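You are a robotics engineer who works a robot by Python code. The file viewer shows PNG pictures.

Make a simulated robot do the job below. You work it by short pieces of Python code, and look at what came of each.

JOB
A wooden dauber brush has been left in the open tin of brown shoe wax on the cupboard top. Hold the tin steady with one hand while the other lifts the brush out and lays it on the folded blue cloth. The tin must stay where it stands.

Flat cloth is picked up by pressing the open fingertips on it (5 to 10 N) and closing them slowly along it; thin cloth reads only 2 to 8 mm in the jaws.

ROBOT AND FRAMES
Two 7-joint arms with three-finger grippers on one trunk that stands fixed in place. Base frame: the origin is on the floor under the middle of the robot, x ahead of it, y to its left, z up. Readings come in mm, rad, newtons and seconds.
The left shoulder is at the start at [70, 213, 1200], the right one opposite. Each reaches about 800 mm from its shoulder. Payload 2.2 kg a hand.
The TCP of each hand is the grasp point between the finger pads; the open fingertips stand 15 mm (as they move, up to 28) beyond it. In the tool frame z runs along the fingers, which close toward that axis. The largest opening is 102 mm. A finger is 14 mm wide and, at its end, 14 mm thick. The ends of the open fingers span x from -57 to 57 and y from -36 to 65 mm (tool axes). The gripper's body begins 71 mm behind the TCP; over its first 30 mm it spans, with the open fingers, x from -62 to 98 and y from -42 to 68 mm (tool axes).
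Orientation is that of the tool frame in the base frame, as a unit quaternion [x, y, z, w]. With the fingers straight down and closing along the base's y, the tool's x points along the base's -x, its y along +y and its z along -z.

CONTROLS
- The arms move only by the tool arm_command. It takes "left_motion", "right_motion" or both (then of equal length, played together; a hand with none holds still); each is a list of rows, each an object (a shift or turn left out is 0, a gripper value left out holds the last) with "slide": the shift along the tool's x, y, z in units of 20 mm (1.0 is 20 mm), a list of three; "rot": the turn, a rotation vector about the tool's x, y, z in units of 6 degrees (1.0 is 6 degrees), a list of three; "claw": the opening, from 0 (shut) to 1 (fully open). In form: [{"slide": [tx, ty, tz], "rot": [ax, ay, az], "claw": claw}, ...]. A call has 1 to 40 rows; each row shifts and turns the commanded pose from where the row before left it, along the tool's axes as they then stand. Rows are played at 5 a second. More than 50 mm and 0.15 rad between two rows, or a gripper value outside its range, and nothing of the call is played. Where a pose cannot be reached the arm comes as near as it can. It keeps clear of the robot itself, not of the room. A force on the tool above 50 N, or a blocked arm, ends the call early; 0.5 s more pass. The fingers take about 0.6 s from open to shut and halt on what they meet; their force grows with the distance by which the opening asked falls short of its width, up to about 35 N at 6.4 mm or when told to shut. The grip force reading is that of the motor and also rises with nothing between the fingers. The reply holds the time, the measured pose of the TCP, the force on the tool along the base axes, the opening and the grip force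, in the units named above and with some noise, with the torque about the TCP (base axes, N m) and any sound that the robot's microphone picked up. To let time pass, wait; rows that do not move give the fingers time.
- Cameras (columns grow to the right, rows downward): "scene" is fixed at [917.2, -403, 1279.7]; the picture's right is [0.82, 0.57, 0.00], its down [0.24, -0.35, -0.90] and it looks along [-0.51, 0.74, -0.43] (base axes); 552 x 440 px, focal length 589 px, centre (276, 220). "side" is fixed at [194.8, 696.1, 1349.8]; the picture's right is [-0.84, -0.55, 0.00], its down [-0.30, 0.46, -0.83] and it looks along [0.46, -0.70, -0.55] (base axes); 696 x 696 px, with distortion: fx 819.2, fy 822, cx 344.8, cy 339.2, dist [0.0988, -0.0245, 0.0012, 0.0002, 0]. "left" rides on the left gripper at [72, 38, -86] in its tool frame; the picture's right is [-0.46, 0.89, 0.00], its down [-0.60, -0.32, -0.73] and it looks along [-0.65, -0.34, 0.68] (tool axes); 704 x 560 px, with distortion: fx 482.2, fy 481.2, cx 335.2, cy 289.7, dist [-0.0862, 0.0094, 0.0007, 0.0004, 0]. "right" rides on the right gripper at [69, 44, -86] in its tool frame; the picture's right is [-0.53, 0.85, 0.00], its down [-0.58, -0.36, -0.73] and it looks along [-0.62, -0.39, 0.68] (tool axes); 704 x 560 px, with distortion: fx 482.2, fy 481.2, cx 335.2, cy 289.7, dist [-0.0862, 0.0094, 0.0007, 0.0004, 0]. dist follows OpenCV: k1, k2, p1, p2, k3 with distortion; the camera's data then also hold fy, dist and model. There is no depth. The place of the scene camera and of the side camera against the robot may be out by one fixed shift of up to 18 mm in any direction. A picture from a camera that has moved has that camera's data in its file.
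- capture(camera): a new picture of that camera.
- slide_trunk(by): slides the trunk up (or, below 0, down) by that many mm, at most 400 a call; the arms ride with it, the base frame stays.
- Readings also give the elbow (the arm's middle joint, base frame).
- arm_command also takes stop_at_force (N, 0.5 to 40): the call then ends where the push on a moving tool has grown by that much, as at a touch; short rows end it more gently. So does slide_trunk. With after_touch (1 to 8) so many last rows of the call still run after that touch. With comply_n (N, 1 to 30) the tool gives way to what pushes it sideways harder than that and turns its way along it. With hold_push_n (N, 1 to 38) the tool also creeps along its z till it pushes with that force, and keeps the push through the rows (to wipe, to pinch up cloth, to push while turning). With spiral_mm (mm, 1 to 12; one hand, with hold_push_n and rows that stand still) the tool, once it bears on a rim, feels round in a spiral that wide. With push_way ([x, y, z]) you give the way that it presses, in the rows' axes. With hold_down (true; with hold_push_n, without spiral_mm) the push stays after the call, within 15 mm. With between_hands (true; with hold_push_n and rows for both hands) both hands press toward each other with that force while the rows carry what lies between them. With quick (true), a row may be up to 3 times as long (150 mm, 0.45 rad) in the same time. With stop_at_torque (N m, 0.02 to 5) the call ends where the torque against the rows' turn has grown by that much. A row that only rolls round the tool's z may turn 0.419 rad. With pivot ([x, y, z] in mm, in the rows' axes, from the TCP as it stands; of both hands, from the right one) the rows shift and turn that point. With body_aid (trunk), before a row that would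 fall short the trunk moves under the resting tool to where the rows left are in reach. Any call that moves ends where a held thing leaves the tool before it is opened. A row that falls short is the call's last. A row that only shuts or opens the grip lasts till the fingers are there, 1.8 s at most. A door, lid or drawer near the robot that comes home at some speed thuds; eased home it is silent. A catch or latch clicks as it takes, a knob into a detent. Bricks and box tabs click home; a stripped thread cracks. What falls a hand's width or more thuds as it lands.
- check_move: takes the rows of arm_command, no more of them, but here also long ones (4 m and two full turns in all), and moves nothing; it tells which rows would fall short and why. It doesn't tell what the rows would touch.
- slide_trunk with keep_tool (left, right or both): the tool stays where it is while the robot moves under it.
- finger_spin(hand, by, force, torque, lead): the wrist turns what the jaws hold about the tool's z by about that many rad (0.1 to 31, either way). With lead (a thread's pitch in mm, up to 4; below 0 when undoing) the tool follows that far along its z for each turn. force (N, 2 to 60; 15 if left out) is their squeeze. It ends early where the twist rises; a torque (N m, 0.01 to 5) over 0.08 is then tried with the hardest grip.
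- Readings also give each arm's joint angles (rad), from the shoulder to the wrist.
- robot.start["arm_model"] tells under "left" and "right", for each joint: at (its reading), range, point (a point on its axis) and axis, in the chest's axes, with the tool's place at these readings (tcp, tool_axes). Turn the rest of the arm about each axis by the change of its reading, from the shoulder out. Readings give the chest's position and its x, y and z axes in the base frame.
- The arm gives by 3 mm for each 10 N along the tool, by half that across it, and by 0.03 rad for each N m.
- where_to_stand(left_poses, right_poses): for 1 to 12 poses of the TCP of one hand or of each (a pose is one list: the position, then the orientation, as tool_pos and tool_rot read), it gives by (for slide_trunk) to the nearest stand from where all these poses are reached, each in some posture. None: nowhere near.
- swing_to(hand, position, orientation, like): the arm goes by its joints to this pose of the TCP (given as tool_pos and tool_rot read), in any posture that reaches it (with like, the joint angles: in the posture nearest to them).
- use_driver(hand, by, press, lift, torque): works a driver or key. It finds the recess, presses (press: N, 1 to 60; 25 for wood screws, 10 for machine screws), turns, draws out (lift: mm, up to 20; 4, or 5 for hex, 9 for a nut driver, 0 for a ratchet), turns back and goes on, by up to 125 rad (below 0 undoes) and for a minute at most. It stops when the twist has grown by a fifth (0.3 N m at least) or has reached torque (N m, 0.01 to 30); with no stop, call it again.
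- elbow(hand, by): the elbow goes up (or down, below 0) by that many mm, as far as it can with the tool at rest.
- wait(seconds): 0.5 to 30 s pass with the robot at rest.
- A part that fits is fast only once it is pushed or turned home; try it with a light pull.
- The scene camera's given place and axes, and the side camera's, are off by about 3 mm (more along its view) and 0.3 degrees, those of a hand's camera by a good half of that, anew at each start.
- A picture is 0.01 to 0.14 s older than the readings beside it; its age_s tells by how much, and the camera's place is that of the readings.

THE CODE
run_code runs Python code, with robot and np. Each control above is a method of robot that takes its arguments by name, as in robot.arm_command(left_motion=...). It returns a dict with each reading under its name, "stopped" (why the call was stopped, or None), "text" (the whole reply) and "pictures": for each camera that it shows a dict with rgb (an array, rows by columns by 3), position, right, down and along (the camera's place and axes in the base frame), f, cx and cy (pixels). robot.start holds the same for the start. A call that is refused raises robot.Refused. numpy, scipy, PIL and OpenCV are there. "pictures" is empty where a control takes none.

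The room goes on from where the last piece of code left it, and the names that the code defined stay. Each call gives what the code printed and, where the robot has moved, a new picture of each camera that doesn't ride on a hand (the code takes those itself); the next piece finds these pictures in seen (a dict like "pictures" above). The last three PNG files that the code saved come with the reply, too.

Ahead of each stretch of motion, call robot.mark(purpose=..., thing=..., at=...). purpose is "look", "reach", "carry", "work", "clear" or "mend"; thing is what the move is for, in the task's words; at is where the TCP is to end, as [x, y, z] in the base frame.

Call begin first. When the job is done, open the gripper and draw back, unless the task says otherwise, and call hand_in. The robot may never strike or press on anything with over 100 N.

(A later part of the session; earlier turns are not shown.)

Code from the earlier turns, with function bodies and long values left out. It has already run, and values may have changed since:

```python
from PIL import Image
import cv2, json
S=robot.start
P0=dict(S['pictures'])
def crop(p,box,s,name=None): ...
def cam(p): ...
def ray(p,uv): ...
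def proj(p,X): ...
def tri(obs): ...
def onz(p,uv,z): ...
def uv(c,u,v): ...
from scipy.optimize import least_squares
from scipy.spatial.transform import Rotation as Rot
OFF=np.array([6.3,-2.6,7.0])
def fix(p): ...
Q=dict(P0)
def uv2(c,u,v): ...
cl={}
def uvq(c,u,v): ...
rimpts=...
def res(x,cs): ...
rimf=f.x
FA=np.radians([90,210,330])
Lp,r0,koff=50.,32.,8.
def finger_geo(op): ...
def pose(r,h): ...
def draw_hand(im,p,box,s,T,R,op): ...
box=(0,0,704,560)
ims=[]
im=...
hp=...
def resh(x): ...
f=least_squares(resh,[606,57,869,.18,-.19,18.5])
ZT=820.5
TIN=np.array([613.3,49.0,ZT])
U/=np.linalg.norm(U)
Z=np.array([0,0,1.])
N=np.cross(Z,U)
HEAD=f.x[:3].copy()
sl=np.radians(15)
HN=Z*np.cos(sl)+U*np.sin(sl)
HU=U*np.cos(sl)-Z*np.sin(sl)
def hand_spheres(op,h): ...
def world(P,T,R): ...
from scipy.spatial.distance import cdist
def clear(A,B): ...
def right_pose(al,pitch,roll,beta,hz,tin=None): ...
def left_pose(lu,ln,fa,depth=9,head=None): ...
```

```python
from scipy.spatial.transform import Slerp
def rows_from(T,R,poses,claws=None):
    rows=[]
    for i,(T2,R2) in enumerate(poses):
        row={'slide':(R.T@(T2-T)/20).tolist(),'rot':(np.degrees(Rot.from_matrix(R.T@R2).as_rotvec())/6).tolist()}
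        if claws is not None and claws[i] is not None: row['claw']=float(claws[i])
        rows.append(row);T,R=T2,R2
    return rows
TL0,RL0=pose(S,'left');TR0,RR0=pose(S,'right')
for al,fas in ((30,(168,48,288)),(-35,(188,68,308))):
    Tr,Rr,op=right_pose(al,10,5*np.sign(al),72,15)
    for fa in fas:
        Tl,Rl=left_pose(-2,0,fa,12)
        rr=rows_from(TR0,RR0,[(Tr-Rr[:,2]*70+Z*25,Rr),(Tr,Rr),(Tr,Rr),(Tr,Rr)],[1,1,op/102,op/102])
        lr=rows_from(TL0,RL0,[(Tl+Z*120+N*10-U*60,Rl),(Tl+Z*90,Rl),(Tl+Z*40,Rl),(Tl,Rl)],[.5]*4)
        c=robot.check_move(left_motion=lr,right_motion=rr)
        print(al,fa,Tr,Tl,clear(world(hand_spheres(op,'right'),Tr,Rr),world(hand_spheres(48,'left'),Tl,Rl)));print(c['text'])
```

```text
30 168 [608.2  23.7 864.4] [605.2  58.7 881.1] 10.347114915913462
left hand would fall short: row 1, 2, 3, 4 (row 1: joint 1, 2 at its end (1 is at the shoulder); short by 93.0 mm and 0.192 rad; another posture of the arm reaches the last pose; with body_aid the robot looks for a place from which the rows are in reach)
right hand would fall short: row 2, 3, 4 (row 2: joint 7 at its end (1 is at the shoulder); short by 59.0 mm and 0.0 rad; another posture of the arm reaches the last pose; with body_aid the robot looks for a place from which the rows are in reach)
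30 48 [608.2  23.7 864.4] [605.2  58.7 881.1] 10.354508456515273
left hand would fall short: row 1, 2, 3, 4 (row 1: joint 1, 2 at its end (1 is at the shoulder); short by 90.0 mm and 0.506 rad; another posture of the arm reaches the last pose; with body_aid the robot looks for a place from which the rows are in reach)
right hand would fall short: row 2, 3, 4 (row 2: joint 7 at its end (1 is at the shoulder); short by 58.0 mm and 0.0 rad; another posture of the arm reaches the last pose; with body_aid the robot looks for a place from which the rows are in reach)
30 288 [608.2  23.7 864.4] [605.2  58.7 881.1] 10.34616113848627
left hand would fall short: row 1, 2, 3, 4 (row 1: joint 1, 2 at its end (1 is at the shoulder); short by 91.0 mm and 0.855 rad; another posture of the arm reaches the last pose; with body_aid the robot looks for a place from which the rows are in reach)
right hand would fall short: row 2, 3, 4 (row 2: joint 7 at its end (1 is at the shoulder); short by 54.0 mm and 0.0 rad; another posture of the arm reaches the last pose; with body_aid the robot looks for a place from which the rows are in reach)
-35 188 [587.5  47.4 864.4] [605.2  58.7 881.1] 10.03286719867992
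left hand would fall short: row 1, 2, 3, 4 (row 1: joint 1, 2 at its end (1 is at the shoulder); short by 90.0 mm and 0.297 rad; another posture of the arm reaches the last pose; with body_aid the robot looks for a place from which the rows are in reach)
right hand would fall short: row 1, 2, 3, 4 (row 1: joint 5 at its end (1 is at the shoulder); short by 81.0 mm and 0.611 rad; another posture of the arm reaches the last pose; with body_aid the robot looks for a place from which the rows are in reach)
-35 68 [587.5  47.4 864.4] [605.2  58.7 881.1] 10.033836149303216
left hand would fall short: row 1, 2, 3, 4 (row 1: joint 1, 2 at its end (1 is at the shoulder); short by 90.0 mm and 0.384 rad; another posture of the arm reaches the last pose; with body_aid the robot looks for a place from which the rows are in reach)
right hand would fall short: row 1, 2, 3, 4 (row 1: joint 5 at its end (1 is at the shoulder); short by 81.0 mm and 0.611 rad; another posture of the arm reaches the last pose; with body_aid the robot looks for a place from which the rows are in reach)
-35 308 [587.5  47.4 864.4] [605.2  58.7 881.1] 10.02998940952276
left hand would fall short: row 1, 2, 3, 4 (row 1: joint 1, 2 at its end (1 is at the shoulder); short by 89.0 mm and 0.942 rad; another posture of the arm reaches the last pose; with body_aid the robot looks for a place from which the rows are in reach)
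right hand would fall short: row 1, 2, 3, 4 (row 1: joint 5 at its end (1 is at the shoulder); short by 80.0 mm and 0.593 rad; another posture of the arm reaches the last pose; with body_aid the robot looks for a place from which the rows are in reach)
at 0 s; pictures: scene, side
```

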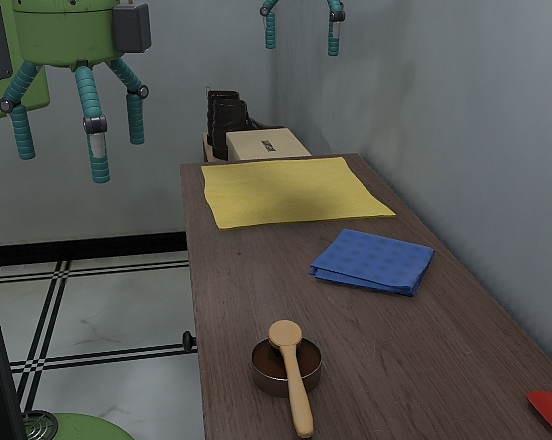

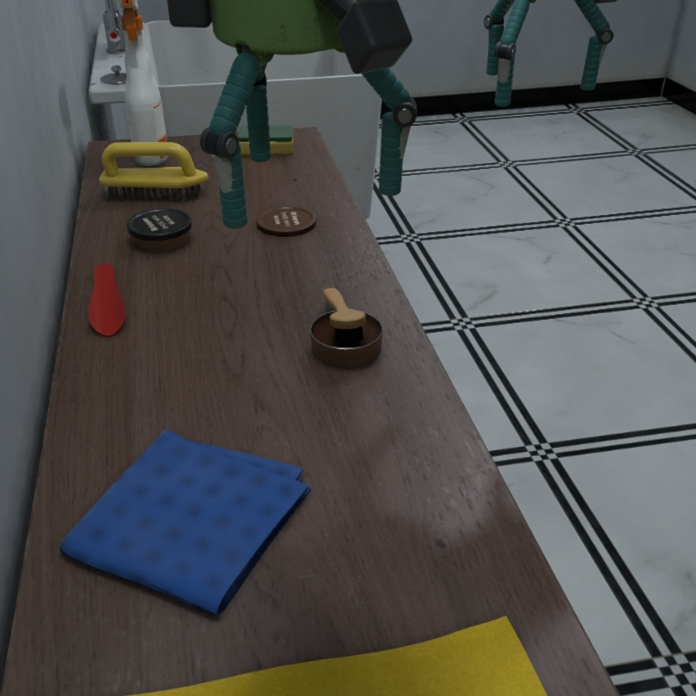

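```python
AM=S['arm_model'];CH=np.array(S['chest position'],float)
def rotm(a,t):
    a=a/np.linalg.norm(a);K=np.array([[0,-a[2],a[1]],[a[2],0,-a[0]],[-a[1],a[0],0]]);return np.eye(3)+np.sin(t)*K+(1-np.cos(t))*K@K
def fk(h,q,dz=0,full=False):
    m=AM[h];R=np.eye(3);t=CH+np.array([0,0,dz]);pts=[];ax=[]
    for i in range(7):
        p=np.array(m['point'][i]);a=np.array(m['axis'][i]);pts.append(R@p+t);ax.append(R@a)
        Ri=rotm(a,q[i]-m['at'][i]);t=t+R@(p-Ri@p);R=R@Ri
    T=R@np.array(m['tcp'])+t;Rt=R@np.array(m['tool_axes']).T
    return (T,Rt,np.array(pts),np.array(ax)) if full else (T,Rt)
def ik(h,T,R,q0,dz=0,q3=None):
    rg=np.array(AM[h]['range'])
    def f(q):
        t,r=fk(h,q,dz);return np.r_[t-T,200*Rot.from_matrix(r@R.T).as_rotvec(),(0 if q3 is None else 30*(q[2]-q3)),0.05*(q-q0)]
    s=least_squares(f,np.clip(q0,rg[:,0]+.02,rg[:,1]-.02),bounds=(rg[:,0],rg[:,1]),max_nfev=60)
    return s.x,np.linalg.norm(s.fun[:6])
np.set_printoptions(precision=2,suppress=True,linewidth=170)
qL0=np.array(S['left_joint angles']);qR0=np.array(S['right_joint angles'])
for dz in (0,-90):
  for fa in (168,48,288):
    Tl,Rl=left_pose(-2,0,fa,12)
    for q3 in (-1.5,-.8,0,.8,1.5):
        out=[]
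        for sd in ([1.4,0,q3,.7,1.5,-1.4,0],[1.4,0,q3,.7,-1.5,-1.4,0]):
            q,e=ik('left',Tl,Rl,np.array(sd),dz,q3)
            if e<1: print(dz,fa,q,fk('left',q,dz,True)[2][3]);break
for al in (30,-35):
  for rollk in (0,120,-120):
    Tr,Rr,op=right_pose(al,10,5*np.sign(al),72,15);Rr=Rr@rotm(Z,np.radians(rollk))
    for q3 in (-1.2,-.6,0):
        for sd in ([1,.4,q3,1.2,-1.5,.6,-2],[1,.4,q3,1.2,1.5,-.6,1],[1,.4,q3,1.2,-1.5,.6,1]):
            q,e=ik('right',Tr,Rr,np.array(sd),0,q3)
            if e<1: print('R',al,rollk,q,fk('right',q,0,True)[2][3])
```

```text
0 168 [ 1.35  0.09 -1.5   0.75  1.39 -1.41  1.22] [ 365.71  211.74 1134.95]
0 168 [ 1.12 -0.01 -0.8   0.75  0.71 -1.65  1.08] [ 349.38  188.34 1085.65]
0 168 [ 1.   -0.29 -0.    0.75 -0.14 -1.74  0.77] [ 328.75  127.57 1067.72]
0 48 [ 1.35  0.09 -1.5   0.75  1.39 -1.41 -0.88] [ 365.71  211.69 1134.96]
0 48 [ 1.12 -0.01 -0.8   0.75  0.71 -1.65 -1.02] [ 349.39  188.3  1085.69]
0 48 [ 1.   -0.29 -0.    0.75 -0.14 -1.74 -1.32] [ 328.77  127.57 1067.77]
0 288 [ 1.35  0.09 -1.5   0.75  1.39 -1.41 -2.97] [ 365.71  211.71 1134.96]
0 288 [ 1.   -0.29 -0.    0.75 -0.14 -1.74  2.86] [ 328.75  127.56 1067.74]
-90 168 [ 1.51  0.14 -1.5   0.86  1.49 -1.55  1.27] [ 371.97  226.36 1094.02]
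-90 168 [ 1.25  0.02 -0.8   0.86  0.81 -1.83  1.14] [ 362.37  198.34 1032.57]
-90 168 [ 1.11 -0.3  -0.    0.86 -0.12 -1.96  0.77] [ 340.81  124.15 1007.68]
-90 48 [ 1.51  0.14 -1.5   0.86  1.49 -1.55 -0.82] [ 371.97  226.32 1094.02]
-90 48 [ 1.25  0.02 -0.8   0.86  0.81 -1.83 -0.95] [ 362.38  198.31 1032.6 ]
-90 48 [ 1.11 -0.3  -0.    0.86 -0.12 -1.96 -1.32] [ 340.82  124.15 1007.72]
-90 288 [ 1.51  0.14 -1.5   0.86  1.49 -1.55 -2.92] [ 371.97  226.34 1094.02]
-90 288 [ 1.11 -0.3  -0.    0.86 -0.12 -1.96  2.87] [ 340.81  124.13 1007.69]
R 30 0 [ 0.9   0.25 -1.2   0.69  2.69 -0.84 -0.28] [ 309.79 -260.96 1020.91]
R 30 0 [ 0.9   0.25 -1.2   0.69 -0.45  0.84  2.86] [ 309.78 -260.98 1020.9 ]
R 30 0 [ 0.74  0.13 -0.6   0.69  2.01 -0.99 -0.09] [ 290.96 -235.32  993.67]
R 30 0 [ 0.68 -0.07 -0.    0.69  1.4  -1.21 -0.06] [ 282.03 -193.51  984.26]
R 30 120 [ 0.9   0.25 -1.2   0.69 -0.45  0.84 -1.32] [ 309.79 -260.96 1020.92]
R 30 120 [ 0.9   0.25 -1.2   0.69  2.69 -0.84  1.82] [ 309.81 -260.93 1020.93]
R 30 120 [ 0.9   0.25 -1.2   0.69 -0.45  0.84 -1.32] [ 309.79 -260.96 1020.92]
R 30 120 [ 0.74  0.13 -0.6   0.69 -1.13  0.99 -1.14] [ 290.96 -235.29  993.66]
R 30 120 [ 0.74  0.13 -0.6   0.69  2.01 -0.99  2.  ] [ 290.99 -235.31  993.69]
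R 30 120 [ 0.74  0.13 -0.6   0.69 -1.13  0.99 -1.14] [ 290.96 -235.29  993.66]
R 30 120 [ 0.68 -0.07 -0.    0.69 -1.74  1.21 -1.11] [ 282.04 -193.46  984.28]
R 30 120 [ 0.68 -0.07 -0.    0.69  1.4  -1.21  2.03] [ 282.06 -193.51  984.29]
R 30 120 [ 0.68 -0.07 -0.    0.69 -1.74  1.21 -1.11] [ 282.04 -193.46  984.28]
R 30 -120 [ 0.9   0.25 -1.2   0.69 -0.45  0.84  0.77] [ 309.79 -260.94 1020.91]
R 30 -120 [ 0.9   0.25 -1.2   0.69 -0.45  0.84  0.77] [ 309.79 -260.94 1020.91]
R 30 -120 [ 0.74  0.13 -0.6   0.69  2.01 -0.99 -2.19] [ 290.99 -235.3   993.7 ]
R 30 -120 [ 0.74  0.13 -0.6   0.69 -1.13  0.99  0.95] [ 290.96 -235.28  993.67]
R 30 -120 [ 0.68 -0.07 -0.    0.69  1.4  -1.21 -2.15] [ 282.06 -193.52  984.3 ]
R 30 -120 [ 0.68 -0.07 -0.    0.69 -1.74  1.21  0.99] [ 282.05 -193.46  984.29]
R -35 0 [ 0.54  0.11 -1.17  1.36 -0.87 -0.92  3.  ] [ 234.18 -219.28  945.09]
R -35 0 [ 0.2  -0.17 -0.6   1.36 -1.13 -0.52  2.62] [ 152.36 -146.8   915.69]
R -35 0 [ 0.2  -0.17 -0.6   1.36 -1.13 -0.52  2.62] [ 152.36 -146.8   915.69]
R -35 120 [ 0.55  0.11 -1.2   1.36 -0.86 -0.93 -1.17] [ 237.78 -220.96  947.5 ]
R -35 120 [ 0.55  0.11 -1.2   1.36  2.29  0.93  1.97] [ 237.81 -220.97  947.52]
R -35 120 [ 0.2  -0.17 -0.6   1.36 -1.13 -0.52 -1.56] [ 152.37 -146.82  915.68]
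R -35 120 [ 0.2  -0.17 -0.6   1.36  2.01  0.52  1.58] [ 152.41 -146.87  915.68]
R -35 -120 [ 0.55  0.11 -1.2   1.36 -0.86 -0.93  0.93] [ 237.77 -220.96  947.49]
R -35 -120 [ 0.55  0.11 -1.2   1.36 -0.86 -0.93  0.93] [ 237.77 -220.96  947.49]
R -35 -120 [ 0.2  -0.17 -0.6   1.36 -1.13 -0.52  0.53] [ 152.36 -146.82  915.68]
R -35 -120 [ 0.2  -0.17 -0.6   1.36 -1.13 -0.52  0.53] [ 152.36 -146.82  915.68]
at 0 s; pictures: none, as the robot has not moved
```

```python
R120=rotm(Z,np.radians(120))
D=np.array([-200,150,200.])
for al,pitch,beta,fa in((30,12,72,48),(30,12,72,168),(30,12,60,48),(0,12,72,48)):
    Tr,Rr,op=right_pose(al,pitch,5,beta,15);Rr=Rr@R120
    Tl,Rl=left_pose(-2,0,fa,12)
    hs=[150,120,100,80,60,50,40,30,20,10,0,-20,-40]
    rr=rows_from(TR0,RR0,[(Tr+D-Rr[:,2]*100,Rr)]+[(Tr+D,Rr)]*(len(hs)-1),[op/102]*len(hs))
    lr=rows_from(TL0,RL0,[(Tl+D+Z*k,Rl) for k in hs],[.48]*len(hs))
    c=robot.check_move(left_motion=lr,right_motion=rr)
    print(al,pitch,beta,fa,[round(float(clear(world(hand_spheres(op,'right'),Tr,Rr),world(hand_spheres(48,'left'),Tl+Z*k,Rl)))) for k in hs]);print(c['text'])
```

```text
30 12 72 48 [66, 39, 23, 12, 6, 5, 5, 5, 5, 5, 8, -3, -21]
every row is in reach
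30 12 72 168 [66, 39, 23, 12, 6, 5, 5, 5, 5, 5, 8, 5, -8]
every row is in reach
30 12 60 48 [74, 47, 31, 20, 9, 8, 8, 9, 9, 8, 10, 5, -11]
every row is in reach
0 12 72 48 [62, 33, 14, -1, -6, -5, -5, -11, -9, -7, -6, -4, -14]
right hand would fall short: row 1, 2, 3, 4, 5, 6, 7, 8, 9, 10, 11, 12, 13 (row 1: joint 4 at its end (1 is at the shoulder); short by 56.0 mm and 0.646 rad; another posture of the arm reaches the last pose; with body_aid the robot looks for a place from which the rows are in reach)
at 0 s; pictures: scene, side
```

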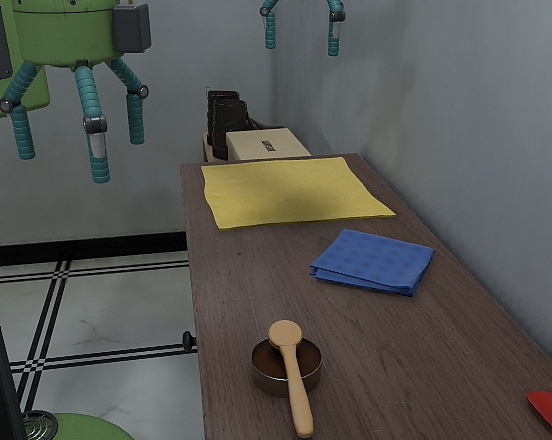

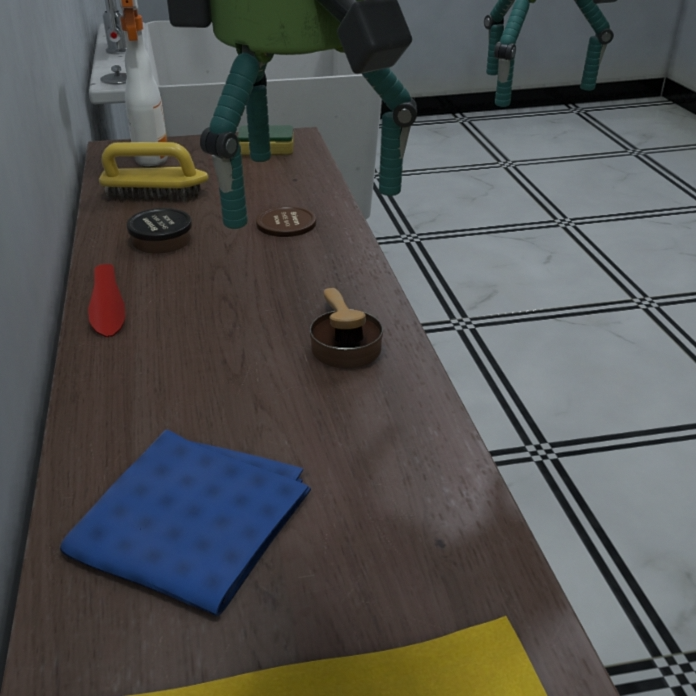

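```python
for al,pitch,beta,fa in((30,12,72,48),):
    Tr,Rr,op=right_pose(al,pitch,5,beta,15);Rr=Rr@R120
    Tl,Rl=left_pose(-2,0,fa,12)
    M=RL0@Rl.T;T2=TL0+M@(Tr-Tl);R2=M@Rr
    hs=[120,100,80,60,50,40,30,20,10,0,-10,-20,-30,-40,-50,-60,-70,-80,-100]
    rr=rows_from(TR0,RR0,[(T2-R2[:,2]*k,R2) for k in hs],[op/102]*len(hs))
    c=robot.check_move(right_motion=rr)
    print([round(float(clear(world(hand_spheres(op,'right'),T2-R2[:,2]*k,R2),world(hand_spheres(100,'left'),TL0,RL0)))) for k in hs]);print(c['text'])
```

```text
[54, 37, 23, 16, 15, 15, 15, 15, 13, 12, 13, 8, 1, -4, -13, -17, -18, -15, -18]
right hand would fall short: row 1, 2, 3, 4, 5, 6, 7, 8, 9, 10, 11, 12, 13, 14, 15, 16, 17, 18, 19 (row 1: joint 6 at its end (1 is at the shoulder); short by 298.0 mm and 1.239 rad; no clear posture reaches the last pose from here; with body_aid the robot looks for a place from which the rows are in reach)
at 0 s; pictures: scene, side
```

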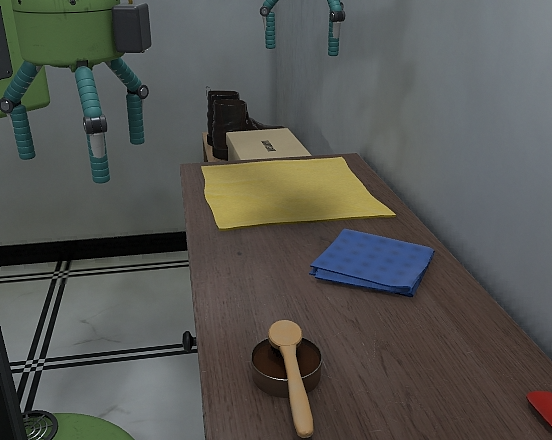

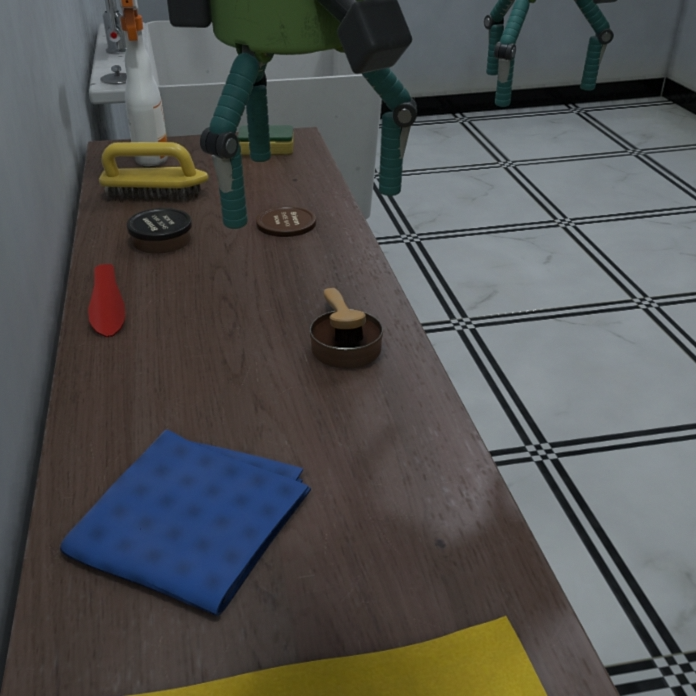

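```python
for yaw in (0,-15,-32):
    Tr,Rr,op=right_pose(30,12,5,72,15);Rr=Rr@R120
    Tl,Rl=left_pose(0,0,168,12)
    M=rotm(Z,np.radians(yaw));T2=TL0+M@(Tr-Tl);R2=M@Rr
    hs=[120,100,80,60,50,40,30,20,10,0,-10,-20,-30,-40,-50,-60,-70,-80,-100]
    rr=rows_from(TR0,RR0,[(T2-R2[:,2]*k,R2) for k in hs],[op/102]*len(hs))
    c=robot.check_move(right_motion=rr)
    print([round(float(clear(world(hand_spheres(op,'right'),T2-R2[:,2]*k,R2),world(hand_spheres(100,'left'),TL0,RL0)))) for k in hs]);print(c['text'])
```

```text
[77, 61, 44, 27, 20, 13, 10, 10, 10, 10, 10, 10, 9, 9, 9, 6, 1, 1, -7]
every row is in reach
[67, 52, 36, 20, 13, 9, 9, 9, 9, 9, 9, 7, 4, 2, -2, -9, -11, -12, -10]
every row is in reach
[53, 36, 22, 14, 13, 13, 13, 13, 11, 10, 11, 6, -1, -6, -14, -17, -19, -16, -18]
right hand would fall short: row 19 (row 19: joint 2, 5 at its end (1 is at the shoulder); short by 11.0 mm and 0.0 rad; no clear posture reaches the last pose from here; it does with the tool turned by [0.14, -0.087, 0.209] rad about the base axes; with body_aid the robot looks for a place from which the rows are in reach)
at 0 s; pictures: scene, side
```

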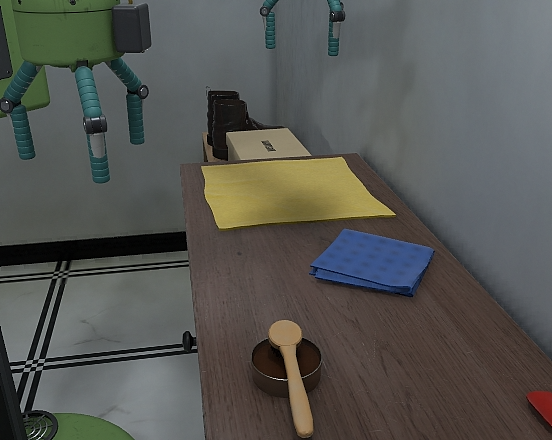

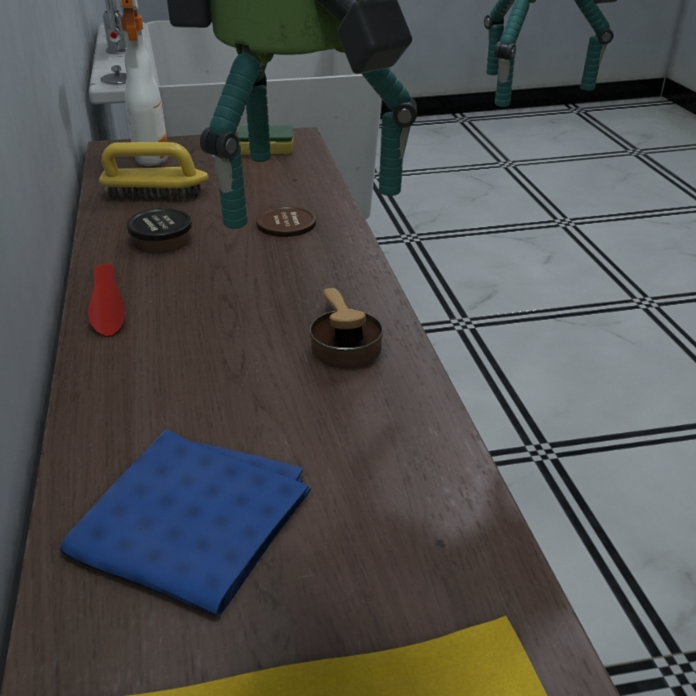

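```python
from scipy.optimize import differential_evolution
def brush_spheres(head=None):
    head=HEAD if head is None else head
    P=[];c=head-HN*5
    for a in np.linspace(0,2*np.pi,17)[:-1]:P.append([*(c+14*(HU*np.cos(a)+N*np.sin(a))),5.5])
    for a in np.linspace(0,2*np.pi,13)[:-1]:
        for d in (10,22):P.append([*(c-HN*d+11*(HU*np.cos(a)+N*np.sin(a))),5])
    nh=len(P)
    for s in np.arange(18,120,5):
        w=np.interp(s,[18,28,40,60,90,110,120],[9,7,7,8,10.5,9.5,7])
        for sg in(-1,1):P.append([*(c+HU*s+N*sg*(w-5)),5.3])
    return np.array(P),nh
BS,nh=brush_spheres()
from functools import lru_cache
@lru_cache(None)
def HS(op,h): return hand_spheres(op,h)
def table_clear(A):
    n=(A[:,:3]-TIN)@np.array([.7071,.7071,0]);dn=np.maximum(-96-n,0);dz=A[:,2]-ZT
    return (np.where(dn>0,np.hypot(dn,np.maximum(dz,0)),dz)-A[:,3]).min()
def evalx(x,beta,rk,verbose=False):
    al,pitch,roll,hz,lu,ln,fa,ex=x
    Tr,Rr,op=right_pose(al,pitch,roll,beta,hz);Rr=Rr@rotm(Z,np.radians(rk))
    A=world(HS(round(op),'right'),Tr,Rr);Ao=world(HS(100,'right'),Tr,Rr)
    Tl,Rl=left_pose(lu,ln,fa,11)
    near=A[np.linalg.norm(A[:,:3]-HEAD,axis=1)<135]
    Lo=world(HS(48,'left'),Tl,Rl)[np.r_[0:103,-5:0]];Lc=world(HS(36,'left'),Tl,Rl)[np.r_[0:103,-5:0]]
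    e=U*np.cos(np.radians(ex))+N*np.sin(np.radians(ex))
    path=[Z*0,Z*8+e*2,Z*15+e*6,Z*17+e*15,Z*18+e*25,Z*19+e*35,Z*20+e*50]
    M=np.vstack([Lo,Lc,BS])
    hh=min(clear(near,M+np.r_[d,0]) for d in path)
    tf=table_clear(Ao[:69]);tb=table_clear(Ao[69:]);nk=clear(Lc,BS[nh:]);rb=clear(Ao[:69],BS)
    top=hz+45*abs(np.sin(np.radians(roll)))
    mis=np.degrees(np.arccos(-Rl[:,2]@HN));reach=np.linalg.norm((Tl-Rl[:,2]*213.5-[70,213,0])[:2])
    if verbose: print(x,'hands %.1f fing-table %.1f body-table %.1f neck %.1f right-brush %.1f top %.1f mis %.1f reach %.0f op %.1f'%(hh,tf,tb,nk,rb,top,mis,reach,op))
    return -hh+5*(max(0,4-tf)+max(0,7-tb)+max(0,3-nk)+max(0,5-rb)+max(0,top-19.5)+max(0,mis-19)+.3*max(0,reach-568))
for rk in(120,0):
  for beta in (66,74):
    s=differential_evolution(evalx,[(-60,25),(4,22),(-5,5),(12,20),(-8,8),(-12,12),(160,200),(20,150)],args=(beta,rk),maxiter=35,popsize=10,seed=1,polish=False)
    print(rk,beta,end=' ');evalx(s.x,beta,rk,True)
```

```text
120 66 [-44.47  15.91  -3.8   16.43   1.78   0.78 182.1   44.92] hands 6.1 fing-table 5.2 body-table 8.1 neck 5.2 right-brush 18.5 top 19.4 mis 13.2 reach 565 op 86.2
120 74 [-54.72  14.07  -0.9   17.57   1.58  -0.53 177.83  34.07] hands 5.0 fing-table 9.2 body-table 7.3 neck 5.1 right-brush 16.9 top 18.3 mis 13.4 reach 562 op 90.9
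0 66 [-37.4    5.21  -1.36  18.24   7.65 -10.76 170.99  44.81] hands 7.1 fing-table 4.1 body-table 9.1 neck 3.9 right-brush 17.3 top 19.3 mis 12.9 reach 564 op 86.2
0 74 [-33.5    4.75  -0.05  19.01   7.8   -9.68 185.7   54.99] hands 7.3 fing-table 6.7 body-table 10.1 neck 3.4 right-brush 13.7 top 19.1 mis 12.0 reach 567 op 90.9
at 0 s; pictures: none, as the robot has not moved
```

```python
for beta in (70,76):
  for seed in (1,2):
    s=differential_evolution(evalx,[(-55,-25),(10,22),(-5,5),(12,20),(-8,8),(-12,12),(40,80),(20,80)],args=(beta,120),maxiter=30,popsize=10,seed=seed,polish=False)
    print(beta,end=' ');evalx(s.x,beta,120,True)
Tr,Rr,op=right_pose(-45,15,-2,72,17.5);Rr=Rr@R120
Tp=Tr-Rr[:,2]*70+Z*15
for q3 in (-1.2,-1.5,-1.8):
    q,e=ik('right',Tp,Rr,np.array([.55,.11,q3,1.36,-.86,-.93,-1.17]),0,q3);print(q,e,fk('right',q,0,True)[2][[3,5]].ravel())
    if q3==-1.5:qRp=q
for t in np.linspace(0,1,11):
    T,R=fk('right',qR0+(qRp-qR0)*t);A=world(HS(100,'right'),T,R);print(T,R[:,2],round(table_clear(A)),round(clear(A,BS)))
Tl,Rl=left_pose(2,0,60,12)
q,e=ik('left',Tl+Z*95,Rl,np.array([1.35,.09,-1.5,.75,1.39,-1.41,-.88]),0,-1.5);print(q,e);qLp=q
for t in np.linspace(0,1,11):
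    T,R,pts,_=fk('left',qL0+(qLp-qL0)*t,0,True);print(T,R[:,2],pts[3],pts[5],'wall',round((1110-max(T[0]+T[1],pts[5][0]+pts[5][1]))/1.414))
```

```text
70 [-45.69  13.44  -0.5   18.97   4.38  -3.78  50.46  34.65] hands 5.4 fing-table 10.5 body-table 7.3 neck 3.1 right-brush 15.6 top 19.4 mis 11.3 reach 565 op 88.8
70 [-52.3   15.36  -3.51  16.51   0.12   3.2   59.74  37.98] hands 5.4 fing-table 5.8 body-table 7.6 neck 5.4 right-brush 18.4 top 19.3 mis 15.2 reach 564 op 88.8
76 [-38.65  12.96   0.07  19.32   4.68  -4.47  65.16  44.81] hands 5.4 fing-table 11.6 body-table 7.4 neck 3.9 right-brush 13.3 top 19.4 mis 11.2 reach 565 op 91.8
76 [-48.41  12.95  -0.13  19.15   2.75  -3.97  61.5   39.68] hands 5.3 fing-table 11.4 body-table 7.1 neck 5.0 right-brush 15.2 top 19.2 mis 12.9 reach 559 op 91.8
[ 0.46  0.05 -1.2   1.63 -0.79 -1.33 -1.34] 1.0101961613751745e-05 [ 214.64 -202.64  933.62  316.46   57.04  956.6 ]
[ 0.73  0.11 -1.5   1.63 -0.57 -1.51 -1.11] 1.4103904351152875e-05 [ 273.3  -218.86  975.17  316.46   57.04  956.6 ]
[ 1.    0.09 -1.8   1.63 -0.32 -1.64 -0.85] 2.1199105497263806e-05 [ 320.57 -213.1  1029.62  316.46   57.04  956.6 ]
[ 489.3   -85.19 1112.15] [-0.  0. -1.] 276 255
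[ 482.21   -0.29 1078.08] [-0.05  0.32 -0.95] 227 200
[ 469.95   77.33 1066.83] [-0.1   0.61 -0.79] 203 169
[ 462.76  140.09 1073.56] [-0.11  0.83 -0.55] 199 183
[ 467.84  182.95 1088.56] [-0.03  0.96 -0.28] 206 195
[ 486.89  203.71 1099.77] [ 0.14  0.99 -0.04] 206 195
[ 515.44  202.82 1096.28] [0.37 0.92 0.12] 198 176
[ 544.    182.85 1071.54] [0.62 0.76 0.17] 168 153
[ 560.89  147.82 1025.46] [0.84 0.54 0.1 ] 129 127
[555.71 102.53 964.78] [ 0.96  0.27 -0.06] 85 62
[522.62  52.09 901.32] [ 0.97 -0.02 -0.26] 41 62
[ 1.53  0.04 -1.5   0.7   1.49 -1.62 -0.68] 3.906742652151968e-06
[ 475.39  318.7  1154.4 ] [ 0. -0. -1.] [ 211.93  413.06 1377.18] [ 475.35  318.85 1367.9 ] wall 223
[ 456.15  435.64 1161.15] [ 0.11 -0.07 -0.99] [ 154.57  462.55 1349.06] [ 433.18  450.25 1372.91] wall 154
[ 422.25  517.76 1123.24] [ 0.17 -0.17 -0.97] [ 113.11  496.82 1296.64] [ 385.16  553.3  1330.47] wall 120
[ 399.75  550.99 1051.01] [ 0.2  -0.29 -0.93] [  96.74  513.41 1229.78] [ 357.13  613.97 1250.51] wall 98
[403.1  532.27 967.92] [ 0.18 -0.44 -0.88] [ 109.17  511.17 1161.54] [ 364.66  625.36 1156.17] wall 85
[431.34 469.57 898.67] [ 0.11 -0.56 -0.82] [ 147.82  490.35 1105.25] [ 408.15  588.47 1074.48] wall 80
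[472.84 378.97 858.91] [-0.01 -0.62 -0.79] [ 204.43  452.54 1071.57] [ 474.4   511.18 1026.54] wall 88
[514.54 279.59 851.73] [-0.13 -0.59 -0.79] [ 267.01  400.53 1066.15] [ 543.26  405.91 1021.44] wall 114
[549.72 188.01 871.84] [-0.22 -0.46 -0.86] [ 322.55  337.98 1088.6 ] [ 595.7   286.59 1055.55] wall 161
[579.19 113.85 913.46] [-0.19 -0.24 -0.95] [ 359.91  269.07 1132.82] [ 619.54  165.76 1116.58] wall 230
[605.95  57.87 976.12] [-0.02  0.03 -1.  ] [ 372.08  198.12 1188.59] [ 611.11   52.49 1189.49] wall 316
at 0 s; pictures: none, as the robot has not moved
```

```python
from scipy.optimize import minimize
LAY=[-42,14.5,-1.5,17.8,3.2,-2,62,45];evalx(LAY,72,120,True)
Tr,Rr,op=right_pose(*LAY[:3],72,LAY[3]);Rr=Rr@R120
Tp=Tr-Rr[:,2]*55+Z*5
Tl,Rl=left_pose(*LAY[4:7],12)
qRp,_=ik('right',Tp,Rr,qRp,0,-1.5);qLp,_=ik('left',Tl+Z*90,Rl,qLp,0,-1.5)
def pathcost(qv,h,q0,q1,verbose=False):
    ts=np.linspace(0,1,11);F=[fk(h,q0+(qv-q0)*t,0,True) for t in ts];T1,R1=fk(h,q1)
    P=np.array([f[0] for f in F]+[T1]);Rs=[f[1] for f in F]+[R1]
    L=np.linalg.norm(np.diff(P,axis=0),axis=1).sum();A=sum(Rot.from_matrix(a.T@b).magnitude() for a,b in zip(Rs,Rs[1:]))
    c=L+100*A+8*(np.linalg.norm(qv-q0)+np.linalg.norm(q1-qv))
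    if h=='left':
        c+=2000*max(0,qv[1]-1.1)**2*10+.05*(np.maximum(0,985-P[:-1,2])**2).sum()+.1*max(0,P[-2,2]-25-P[:-1,2].min())**2
    else:
        c+=20000*max(0,qv[5]+.6)**2+.05*(np.maximum(0,930-P[:-1,2])**2).sum()
    if verbose:
        print(h,qv,L,A)
        for f in F:print(f[0],f[1][:,2],f[2][3],round((1110-max(f[0][:2].sum(),f[2][5][:2].sum()))/1.414))
    return c
VIA={}
for h,q0,q1,g in(('left',qL0,qLp,[1.8,1.1,-1.5,2.1,1.5,-1.6,0]),('right',qR0,qRp,[.8,.5,-1.3,1.6,-.8,-.6,-1.3])):
    rg=np.array(AM[h]['range'])+[.2,-.2]
    s=minimize(pathcost,g,args=(h,q0,q1),bounds=rg,method='L-BFGS-B',options={'maxiter':50});VIA[h]=s.x;pathcost(s.x,h,q0,q1,True)
print(qLp,qRp)
```

```text
[-42, 14.5, -1.5, 17.8, 3.2, -2, 62, 45] hands 4.8 fing-table 8.8 body-table 8.0 neck 5.0 right-brush 15.2 top 19.0 mis 12.0 reach 565 op 89.9
left [-0.34  1.11  0.77  2.23  1.65 -1.2  -0.18] 458.5553827463198 2.392113265917372
[ 475.39  318.7  1154.4 ] [ 0. -0. -1.] [ 211.93  413.06 1377.18] 223
[ 467.63  332.9  1144.76] [ 0.05 -0.06 -1.  ] [ 193.76  439.66 1357.83] 217
[ 460.21  343.36 1134.93] [ 0.1  -0.12 -0.99] [ 174.98  462.76 1335.09] 214
[ 453.38  350.31 1125.44] [ 0.16 -0.18 -0.97] [ 156.03  482.   1309.27] 213
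[ 447.3   354.04 1116.81] [ 0.23 -0.24 -0.94] [ 137.32  497.07 1280.77] 216
[ 442.04  354.94 1109.51] [ 0.3  -0.3  -0.91] [ 119.24  507.75 1250.05] 221
[ 437.57  353.45 1103.95] [ 0.37 -0.35 -0.86] [ 102.15  513.85 1217.61] 226
[ 433.8   350.04 1100.45] [ 0.44 -0.39 -0.81] [  86.37  515.3  1184.  ] 231
[ 430.55  345.23 1099.25] [ 0.52 -0.43 -0.74] [  72.18  512.05 1149.8 ] 236
[ 427.59  339.53 1100.48] [ 0.59 -0.46 -0.66] [  59.81  504.16 1115.61] 242
[ 424.64  333.45 1104.16] [ 0.67 -0.48 -0.57] [  49.42  491.75 1082.04] 249
right [ 1.41  0.5  -2.21  1.63 -1.42 -0.6  -0.85] 315.5629330130719 3.603609410292275
[ 489.3   -85.19 1112.15] [-0.  0. -1.] [ 355.49 -310.14 1226.38] 499
[ 503.21  -49.12 1076.73] [ 0.04  0.14 -0.99] [ 355.63 -311.83 1217.27] 464
[ 514.56  -16.37 1045.02] [ 0.07  0.28 -0.96] [ 355.38 -313.76 1208.1 ] 433
[ 523.54   12.2  1017.24] [ 0.11  0.42 -0.9 ] [ 354.74 -315.93 1198.92] 406
[530.35  35.75 993.47] [ 0.15  0.54 -0.83] [ 353.7  -318.34 1189.76] 385
[535.2   53.52 973.67] [ 0.2   0.65 -0.74] [ 352.25 -320.99 1180.68] 369
[538.29  64.86 957.72] [ 0.25  0.73 -0.63] [ 350.4  -323.86 1171.7 ] 358
[539.68  69.26 945.35] [ 0.3   0.8  -0.52] [ 348.15 -326.96 1162.89] 354
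[539.35  66.38 936.28] [ 0.36  0.85 -0.39] [ 345.5  -330.26 1154.27] 357
[537.13  56.05 930.17] [ 0.43  0.87 -0.26] [ 342.48 -333.77 1145.88] 365
[532.72  38.33 926.71] [ 0.49  0.86 -0.13] [ 339.09 -337.46 1137.78] 381
[ 1.52  0.03 -1.5   0.69  1.44 -1.62 -0.64] [ 0.73  0.15 -1.5   1.59 -0.58 -1.4  -1.07]
at 0 s; pictures: none, as the robot has not moved
```

```python
def show(h,q0,qv):
    T0=fk(h,q0)[0];T1=fk(h,qv)[0];d=(T1-T0)/np.linalg.norm(T1-T0)
    for t in np.linspace(0,1,6):
        T,R,pts,_=fk(h,q0+(qv-q0)*t,0,True);A=world(HS(100,h),T,R)
        print(T,R[:,2],pts[3],'table',round(table_clear(A)),'brush',round(clear(A,BS)),'wall',round(((1110-A[:,0]-A[:,1])/1.414-A[:,3]).min()),'dev',round(np.linalg.norm(np.cross(T-T0,d))))
Rv=rotm(Z,np.radians(35))@Rr;Rv=rotm(np.cross(Z,Rv[:,2]),np.radians(8))@Rv
qRv,e=ik('right',np.array([490,-20,940.]),Rv,VIA['right'],0,-1.9);print(qRv,e);show('right',qR0,qRv)
qLv=np.array([0.05,0.9,0.35,2.1,1.55,-1.3,-0.25]);show('left',qL0,qLv)
```

```text
[ 1.26  0.75 -1.9   2.16 -0.25 -0.84 -1.02] 3.674770685526744e-05
[ 489.3   -85.19 1112.15] [-0.  0. -1.] [ 355.49 -310.14 1226.38] table 276 brush 255 wall 443 dev 0
[ 453.4    10.44 1067.33] [-0.13  0.45 -0.88] [ 350.09 -328.02 1201.55] table 210 brush 194 wall 404 dev 82
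[ 422.33   79.29 1065.42] [-0.18  0.8  -0.57] [ 341.25 -345.88 1177.7 ] table 186 brush 196 wall 372 dev 153
[ 433.57  103.11 1069.63] [ 0.03  0.97 -0.24] [ 329.05 -363.61 1155.38] table 184 brush 209 wall 350 dev 171
[ 475.15   70.76 1031.16] [ 0.43  0.89 -0.16] [ 313.67 -381.07 1135.15] table 157 brush 153 wall 363 dev 118
[490. -20. 940.] [ 0.74  0.55 -0.38] [ 295.38 -398.12 1117.5 ] table 86 brush 127 wall 413 dev 0
[ 475.39  318.7  1154.4 ] [ 0. -0. -1.] [ 211.93  413.06 1377.18] table 315 brush 346 wall 167 dev 0
[ 454.42  375.61 1137.11] [ 0.11 -0.11 -0.99] [ 159.96  470.5  1331.41] table 292 brush 380 wall 139 dev 63
[ 438.3   399.64 1105.34] [ 0.24 -0.23 -0.94] [ 117.53  505.43 1263.35] table 255 brush 386 wall 130 dev 97
[ 434.71  390.03 1072.17] [ 0.36 -0.36 -0.86] [  92.39  514.77 1181.52] table 219 brush 366 wall 135 dev 97
[ 444.64  350.84 1052.2 ] [ 0.48 -0.49 -0.73] [  88.57  497.67 1096.93] table 191 brush 332 wall 151 dev 63
[ 462.5   290.41 1057.73] [ 0.58 -0.6  -0.54] [ 105.66  455.61 1021.29] table 187 brush 292 wall 178 dev 0
at 0 s; pictures: none, as the robot has not moved
```

```python
def pc2(qv):
    c=pathcost(qv,'right',qR0,qRp)
    for t in (.6,.8,1):
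        T,R=fk('right',qR0+(qv-qR0)*t);A=world(HS(100,'right')[:69:2],T,R)
        c+=.2*max(0,70-clear(A,BS[:16]))**2+.2*max(0,70-table_clear(A))**2
    return c+.1*max(0,T[0]-515)**2
rg=np.array(AM['right']['range'])+[.2,-.2]
qRv=minimize(pc2,VIA['right'],bounds=rg,method='L-BFGS-B',options={'maxiter':60}).x;print(qRv);show('right',qR0,qRv)
qLv=np.array([-.22,1.0,0.5,2.25,1.65,-1.4,-0.25]);show('left',qL0,qLv)
```

```text
[ 1.45  0.58 -2.2   1.78 -1.34 -0.6  -0.73]
[ 489.3   -85.19 1112.15] [-0.  0. -1.] [ 355.49 -310.14 1226.38] table 276 brush 255 wall 443 dev 0
[ 508.01  -17.62 1049.67] [ 0.07  0.29 -0.95] [ 353.64 -318.36 1210.6 ] table 203 brush 186 wall 381 dev 19
[ 515.81   34.38 1003.85] [ 0.13  0.56 -0.82] [ 350.3  -327.43 1194.86] table 142 brush 113 wall 336 dev 34
[517.51  63.2  974.76] [ 0.21  0.76 -0.61] [ 345.4  -337.32 1179.48] table 99 brush 73 wall 318 dev 40
[517.31  62.6  959.5 ] [ 0.33  0.87 -0.36] [ 338.9  -347.92 1164.78] table 75 brush 67 wall 327 dev 31
[515.38  29.07 953.39] [ 0.5   0.86 -0.11] [ 330.83 -359.12 1151.08] table 68 brush 78 wall 365 dev 0
[ 475.39  318.7  1154.4 ] [ 0. -0. -1.] [ 211.93  413.06 1377.18] table 315 brush 346 wall 167 dev 0
[ 445.2   358.78 1124.11] [ 0.04 -0.11 -0.99] [ 169.3   466.93 1331.6 ] table 279 brush 359 wall 154 dev 49
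[ 418.25  372.12 1087.65] [ 0.11 -0.23 -0.97] [ 128.79  501.81 1270.06] table 237 brush 357 wall 158 dev 72
[ 398.93  360.39 1053.43] [ 0.19 -0.35 -0.92] [  95.23  515.07 1197.59] table 200 brush 342 wall 175 dev 70
[ 388.72  328.07 1029.78] [ 0.29 -0.47 -0.83] [  72.13  505.72 1120.62] table 175 brush 321 wall 201 dev 43
[ 386.24  281.95 1023.53] [ 0.4  -0.58 -0.71] [  61.3   474.45 1046.25] table 159 brush 304 wall 234 dev 0
at 0 s; pictures: none, as the robot has not moved
```

```python
def quat(R): return Rot.from_matrix(R).as_quat().tolist()
T,R=fk('right',qRv)
robot.mark(purpose='reach',thing='tin of brown shoe wax',at=Tr.tolist())
r=robot.swing_to(hand='right',position=T.tolist(),orientation=quat(R),like=qRv.tolist());print(r['text'])
```

```text
clock: 3.8
left_tool_pos: [474.6, 317.5, 1154.6]
left_tool_rot: [0.0, 1.0, 0.0, 0.0]
left_contact_force: [-0.4, 0.3, 0.9]
left_moment: [-0.02, 0.0, 0.03]
left_grip_width: 100.1
left_gripper_force: 0.1
left_joint angles: [-0.571, 2.365, 0.62, 1.567, 2.217, -1.475, 0.426]
left_elbow: [211.9, 412.2, 1377.9]
right_tool_pos: [515.5, 28.9, 954.1]
right_tool_rot: [0.581, 0.469, 0.622, -0.237]
right_contact_force: [0.4, -0.3, 0.2]
right_moment: [-0.01, -0.01, 0.0]
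right_grip_width: 99.7
right_gripper_force: 0.1
right_joint angles: [1.405, 0.607, -2.133, 1.782, -1.354, -0.543, -0.752]
right_elbow: [325.1, -364.2, 1143.1]
trunk travel left (down, up): [-738.0, 202.0]
chest position: [-0.3, -0.1, 1199.0]
chest axes: [[1.0, 0.0, 0.0], [0.0, 1.0, 0.0], [0.0, 0.0, 1.0]]
at 4 s; pictures: scene, side
```

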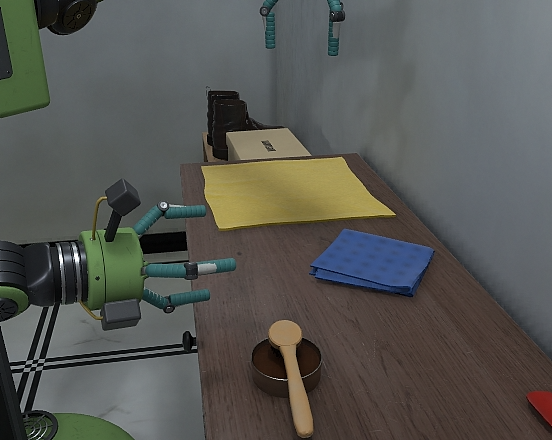

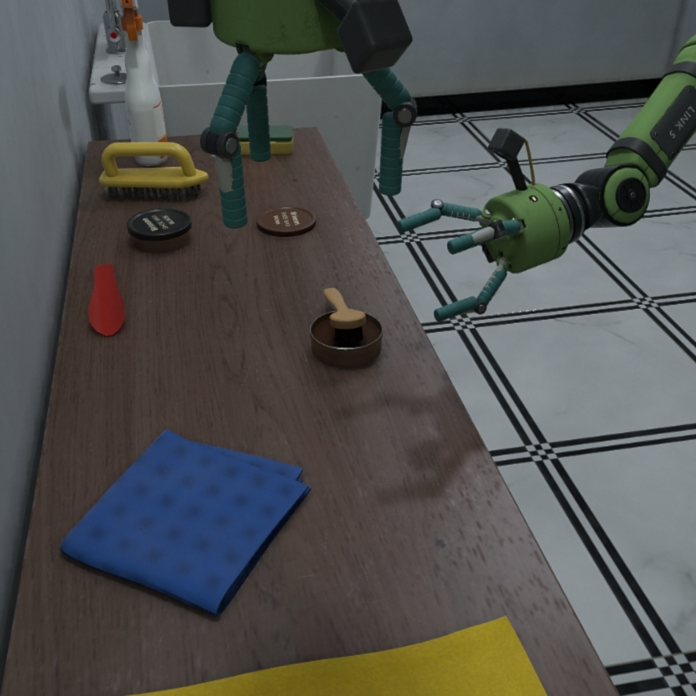

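```python
r1=r;P1={k:fix(seen[k]) for k in('scene','side')}
def draw_box(im,p,box,s,T,R):
    import itertools
    C=np.array(list(itertools.product((-62,-42),(-14,14),(-78,-114))),float)
    w=(proj(p,T+C@R.T)+.5-box[:2])*s
    for i in range(8):
        for j in range(i):
            if (C[i]!=C[j]).sum()==1:cv2.line(im,tuple(w[i].astype(int)),tuple(w[j].astype(int)),(0,255,255),1)
for c,box,s,n in(('scene',(0,170,250,340),5,'a.png'),('side',(390,120,660,330),5,'b.png')):
    im=np.array(crop(P1[c],box,s));draw_hand(im,P1[c],box,s,*pose(r1,'right'),100);draw_box(im,P1[c],np.array(box),s,*pose(r1,'right'));Image.fromarray(im).save(n)
qLv=np.array([-0.2,1.0,0.62,2.15,1.6,-1.27,-0.2]);show('left',qL0,qLv)
T,R=fk('left',qLv)
robot.mark(purpose='reach',thing='wooden dauber brush',at=Tl.tolist())
r=robot.swing_to(hand='left',position=T.tolist(),orientation=quat(R),like=qLv.tolist());print(r['text'])
```

```text
[ 475.39  318.7  1154.4 ] [ 0. -0. -1.] [ 211.93  413.06 1377.18] table 315 brush 346 wall 167 dev 0
[ 457.96  358.68 1135.87] [ 0.11 -0.12 -0.99] [ 168.66  466.65 1332.62] table 290 brush 366 wall 147 dev 35
[ 443.38  378.26 1111.95] [ 0.23 -0.23 -0.95] [ 127.97  501.53 1271.86] table 262 brush 372 wall 140 dev 48
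[ 434.84  378.82 1089.33] [ 0.36 -0.34 -0.87] [  94.76  515.11 1199.91] table 235 brush 368 wall 142 dev 43
[ 433.06  363.9  1074.45] [ 0.51 -0.44 -0.74] [  72.54  506.4  1123.2 ] table 212 brush 358 wall 152 dev 25
[ 436.41  338.72 1072.28] [ 0.64 -0.5  -0.58] [  63.06  476.03 1048.88] table 202 brush 344 wall 167 dev 0
clock: 6.7
left_tool_pos: [437.0, 338.8, 1071.9]
left_tool_rot: [0.219, 0.861, -0.183, 0.421]
left_contact_force: [-0.6, -0.3, -0.5]
left_moment: [0.03, -0.01, 0.04]
left_grip_width: 100.1
left_gripper_force: 0.2
left_joint angles: [-0.436, 1.138, 0.712, 2.154, 1.689, -1.073, -0.216]
left_elbow: [42.5, 492.1, 1093.7]
right_tool_pos: [515.7, 29.0, 954.2]
right_tool_rot: [0.581, 0.47, 0.621, -0.238]
right_contact_force: [0.0, 0.9, -0.5]
right_moment: [0.0, -0.02, -0.02]
right_grip_width: 99.7
right_gripper_force: 0.1
right_joint angles: [1.405, 0.607, -2.131, 1.782, -1.354, -0.541, -0.754]
right_elbow: [325.4, -364.9, 1141.4]
trunk travel left (down, up): [-738.0, 202.0]
chest position: [-0.3, -0.1, 1199.3]
chest axes: [[1.0, 0.0, 0.0], [0.0, 1.0, 0.0], [0.0, 0.0, 1.0]]
at 7 s; pictures: scene, side, a.png, b.png
```

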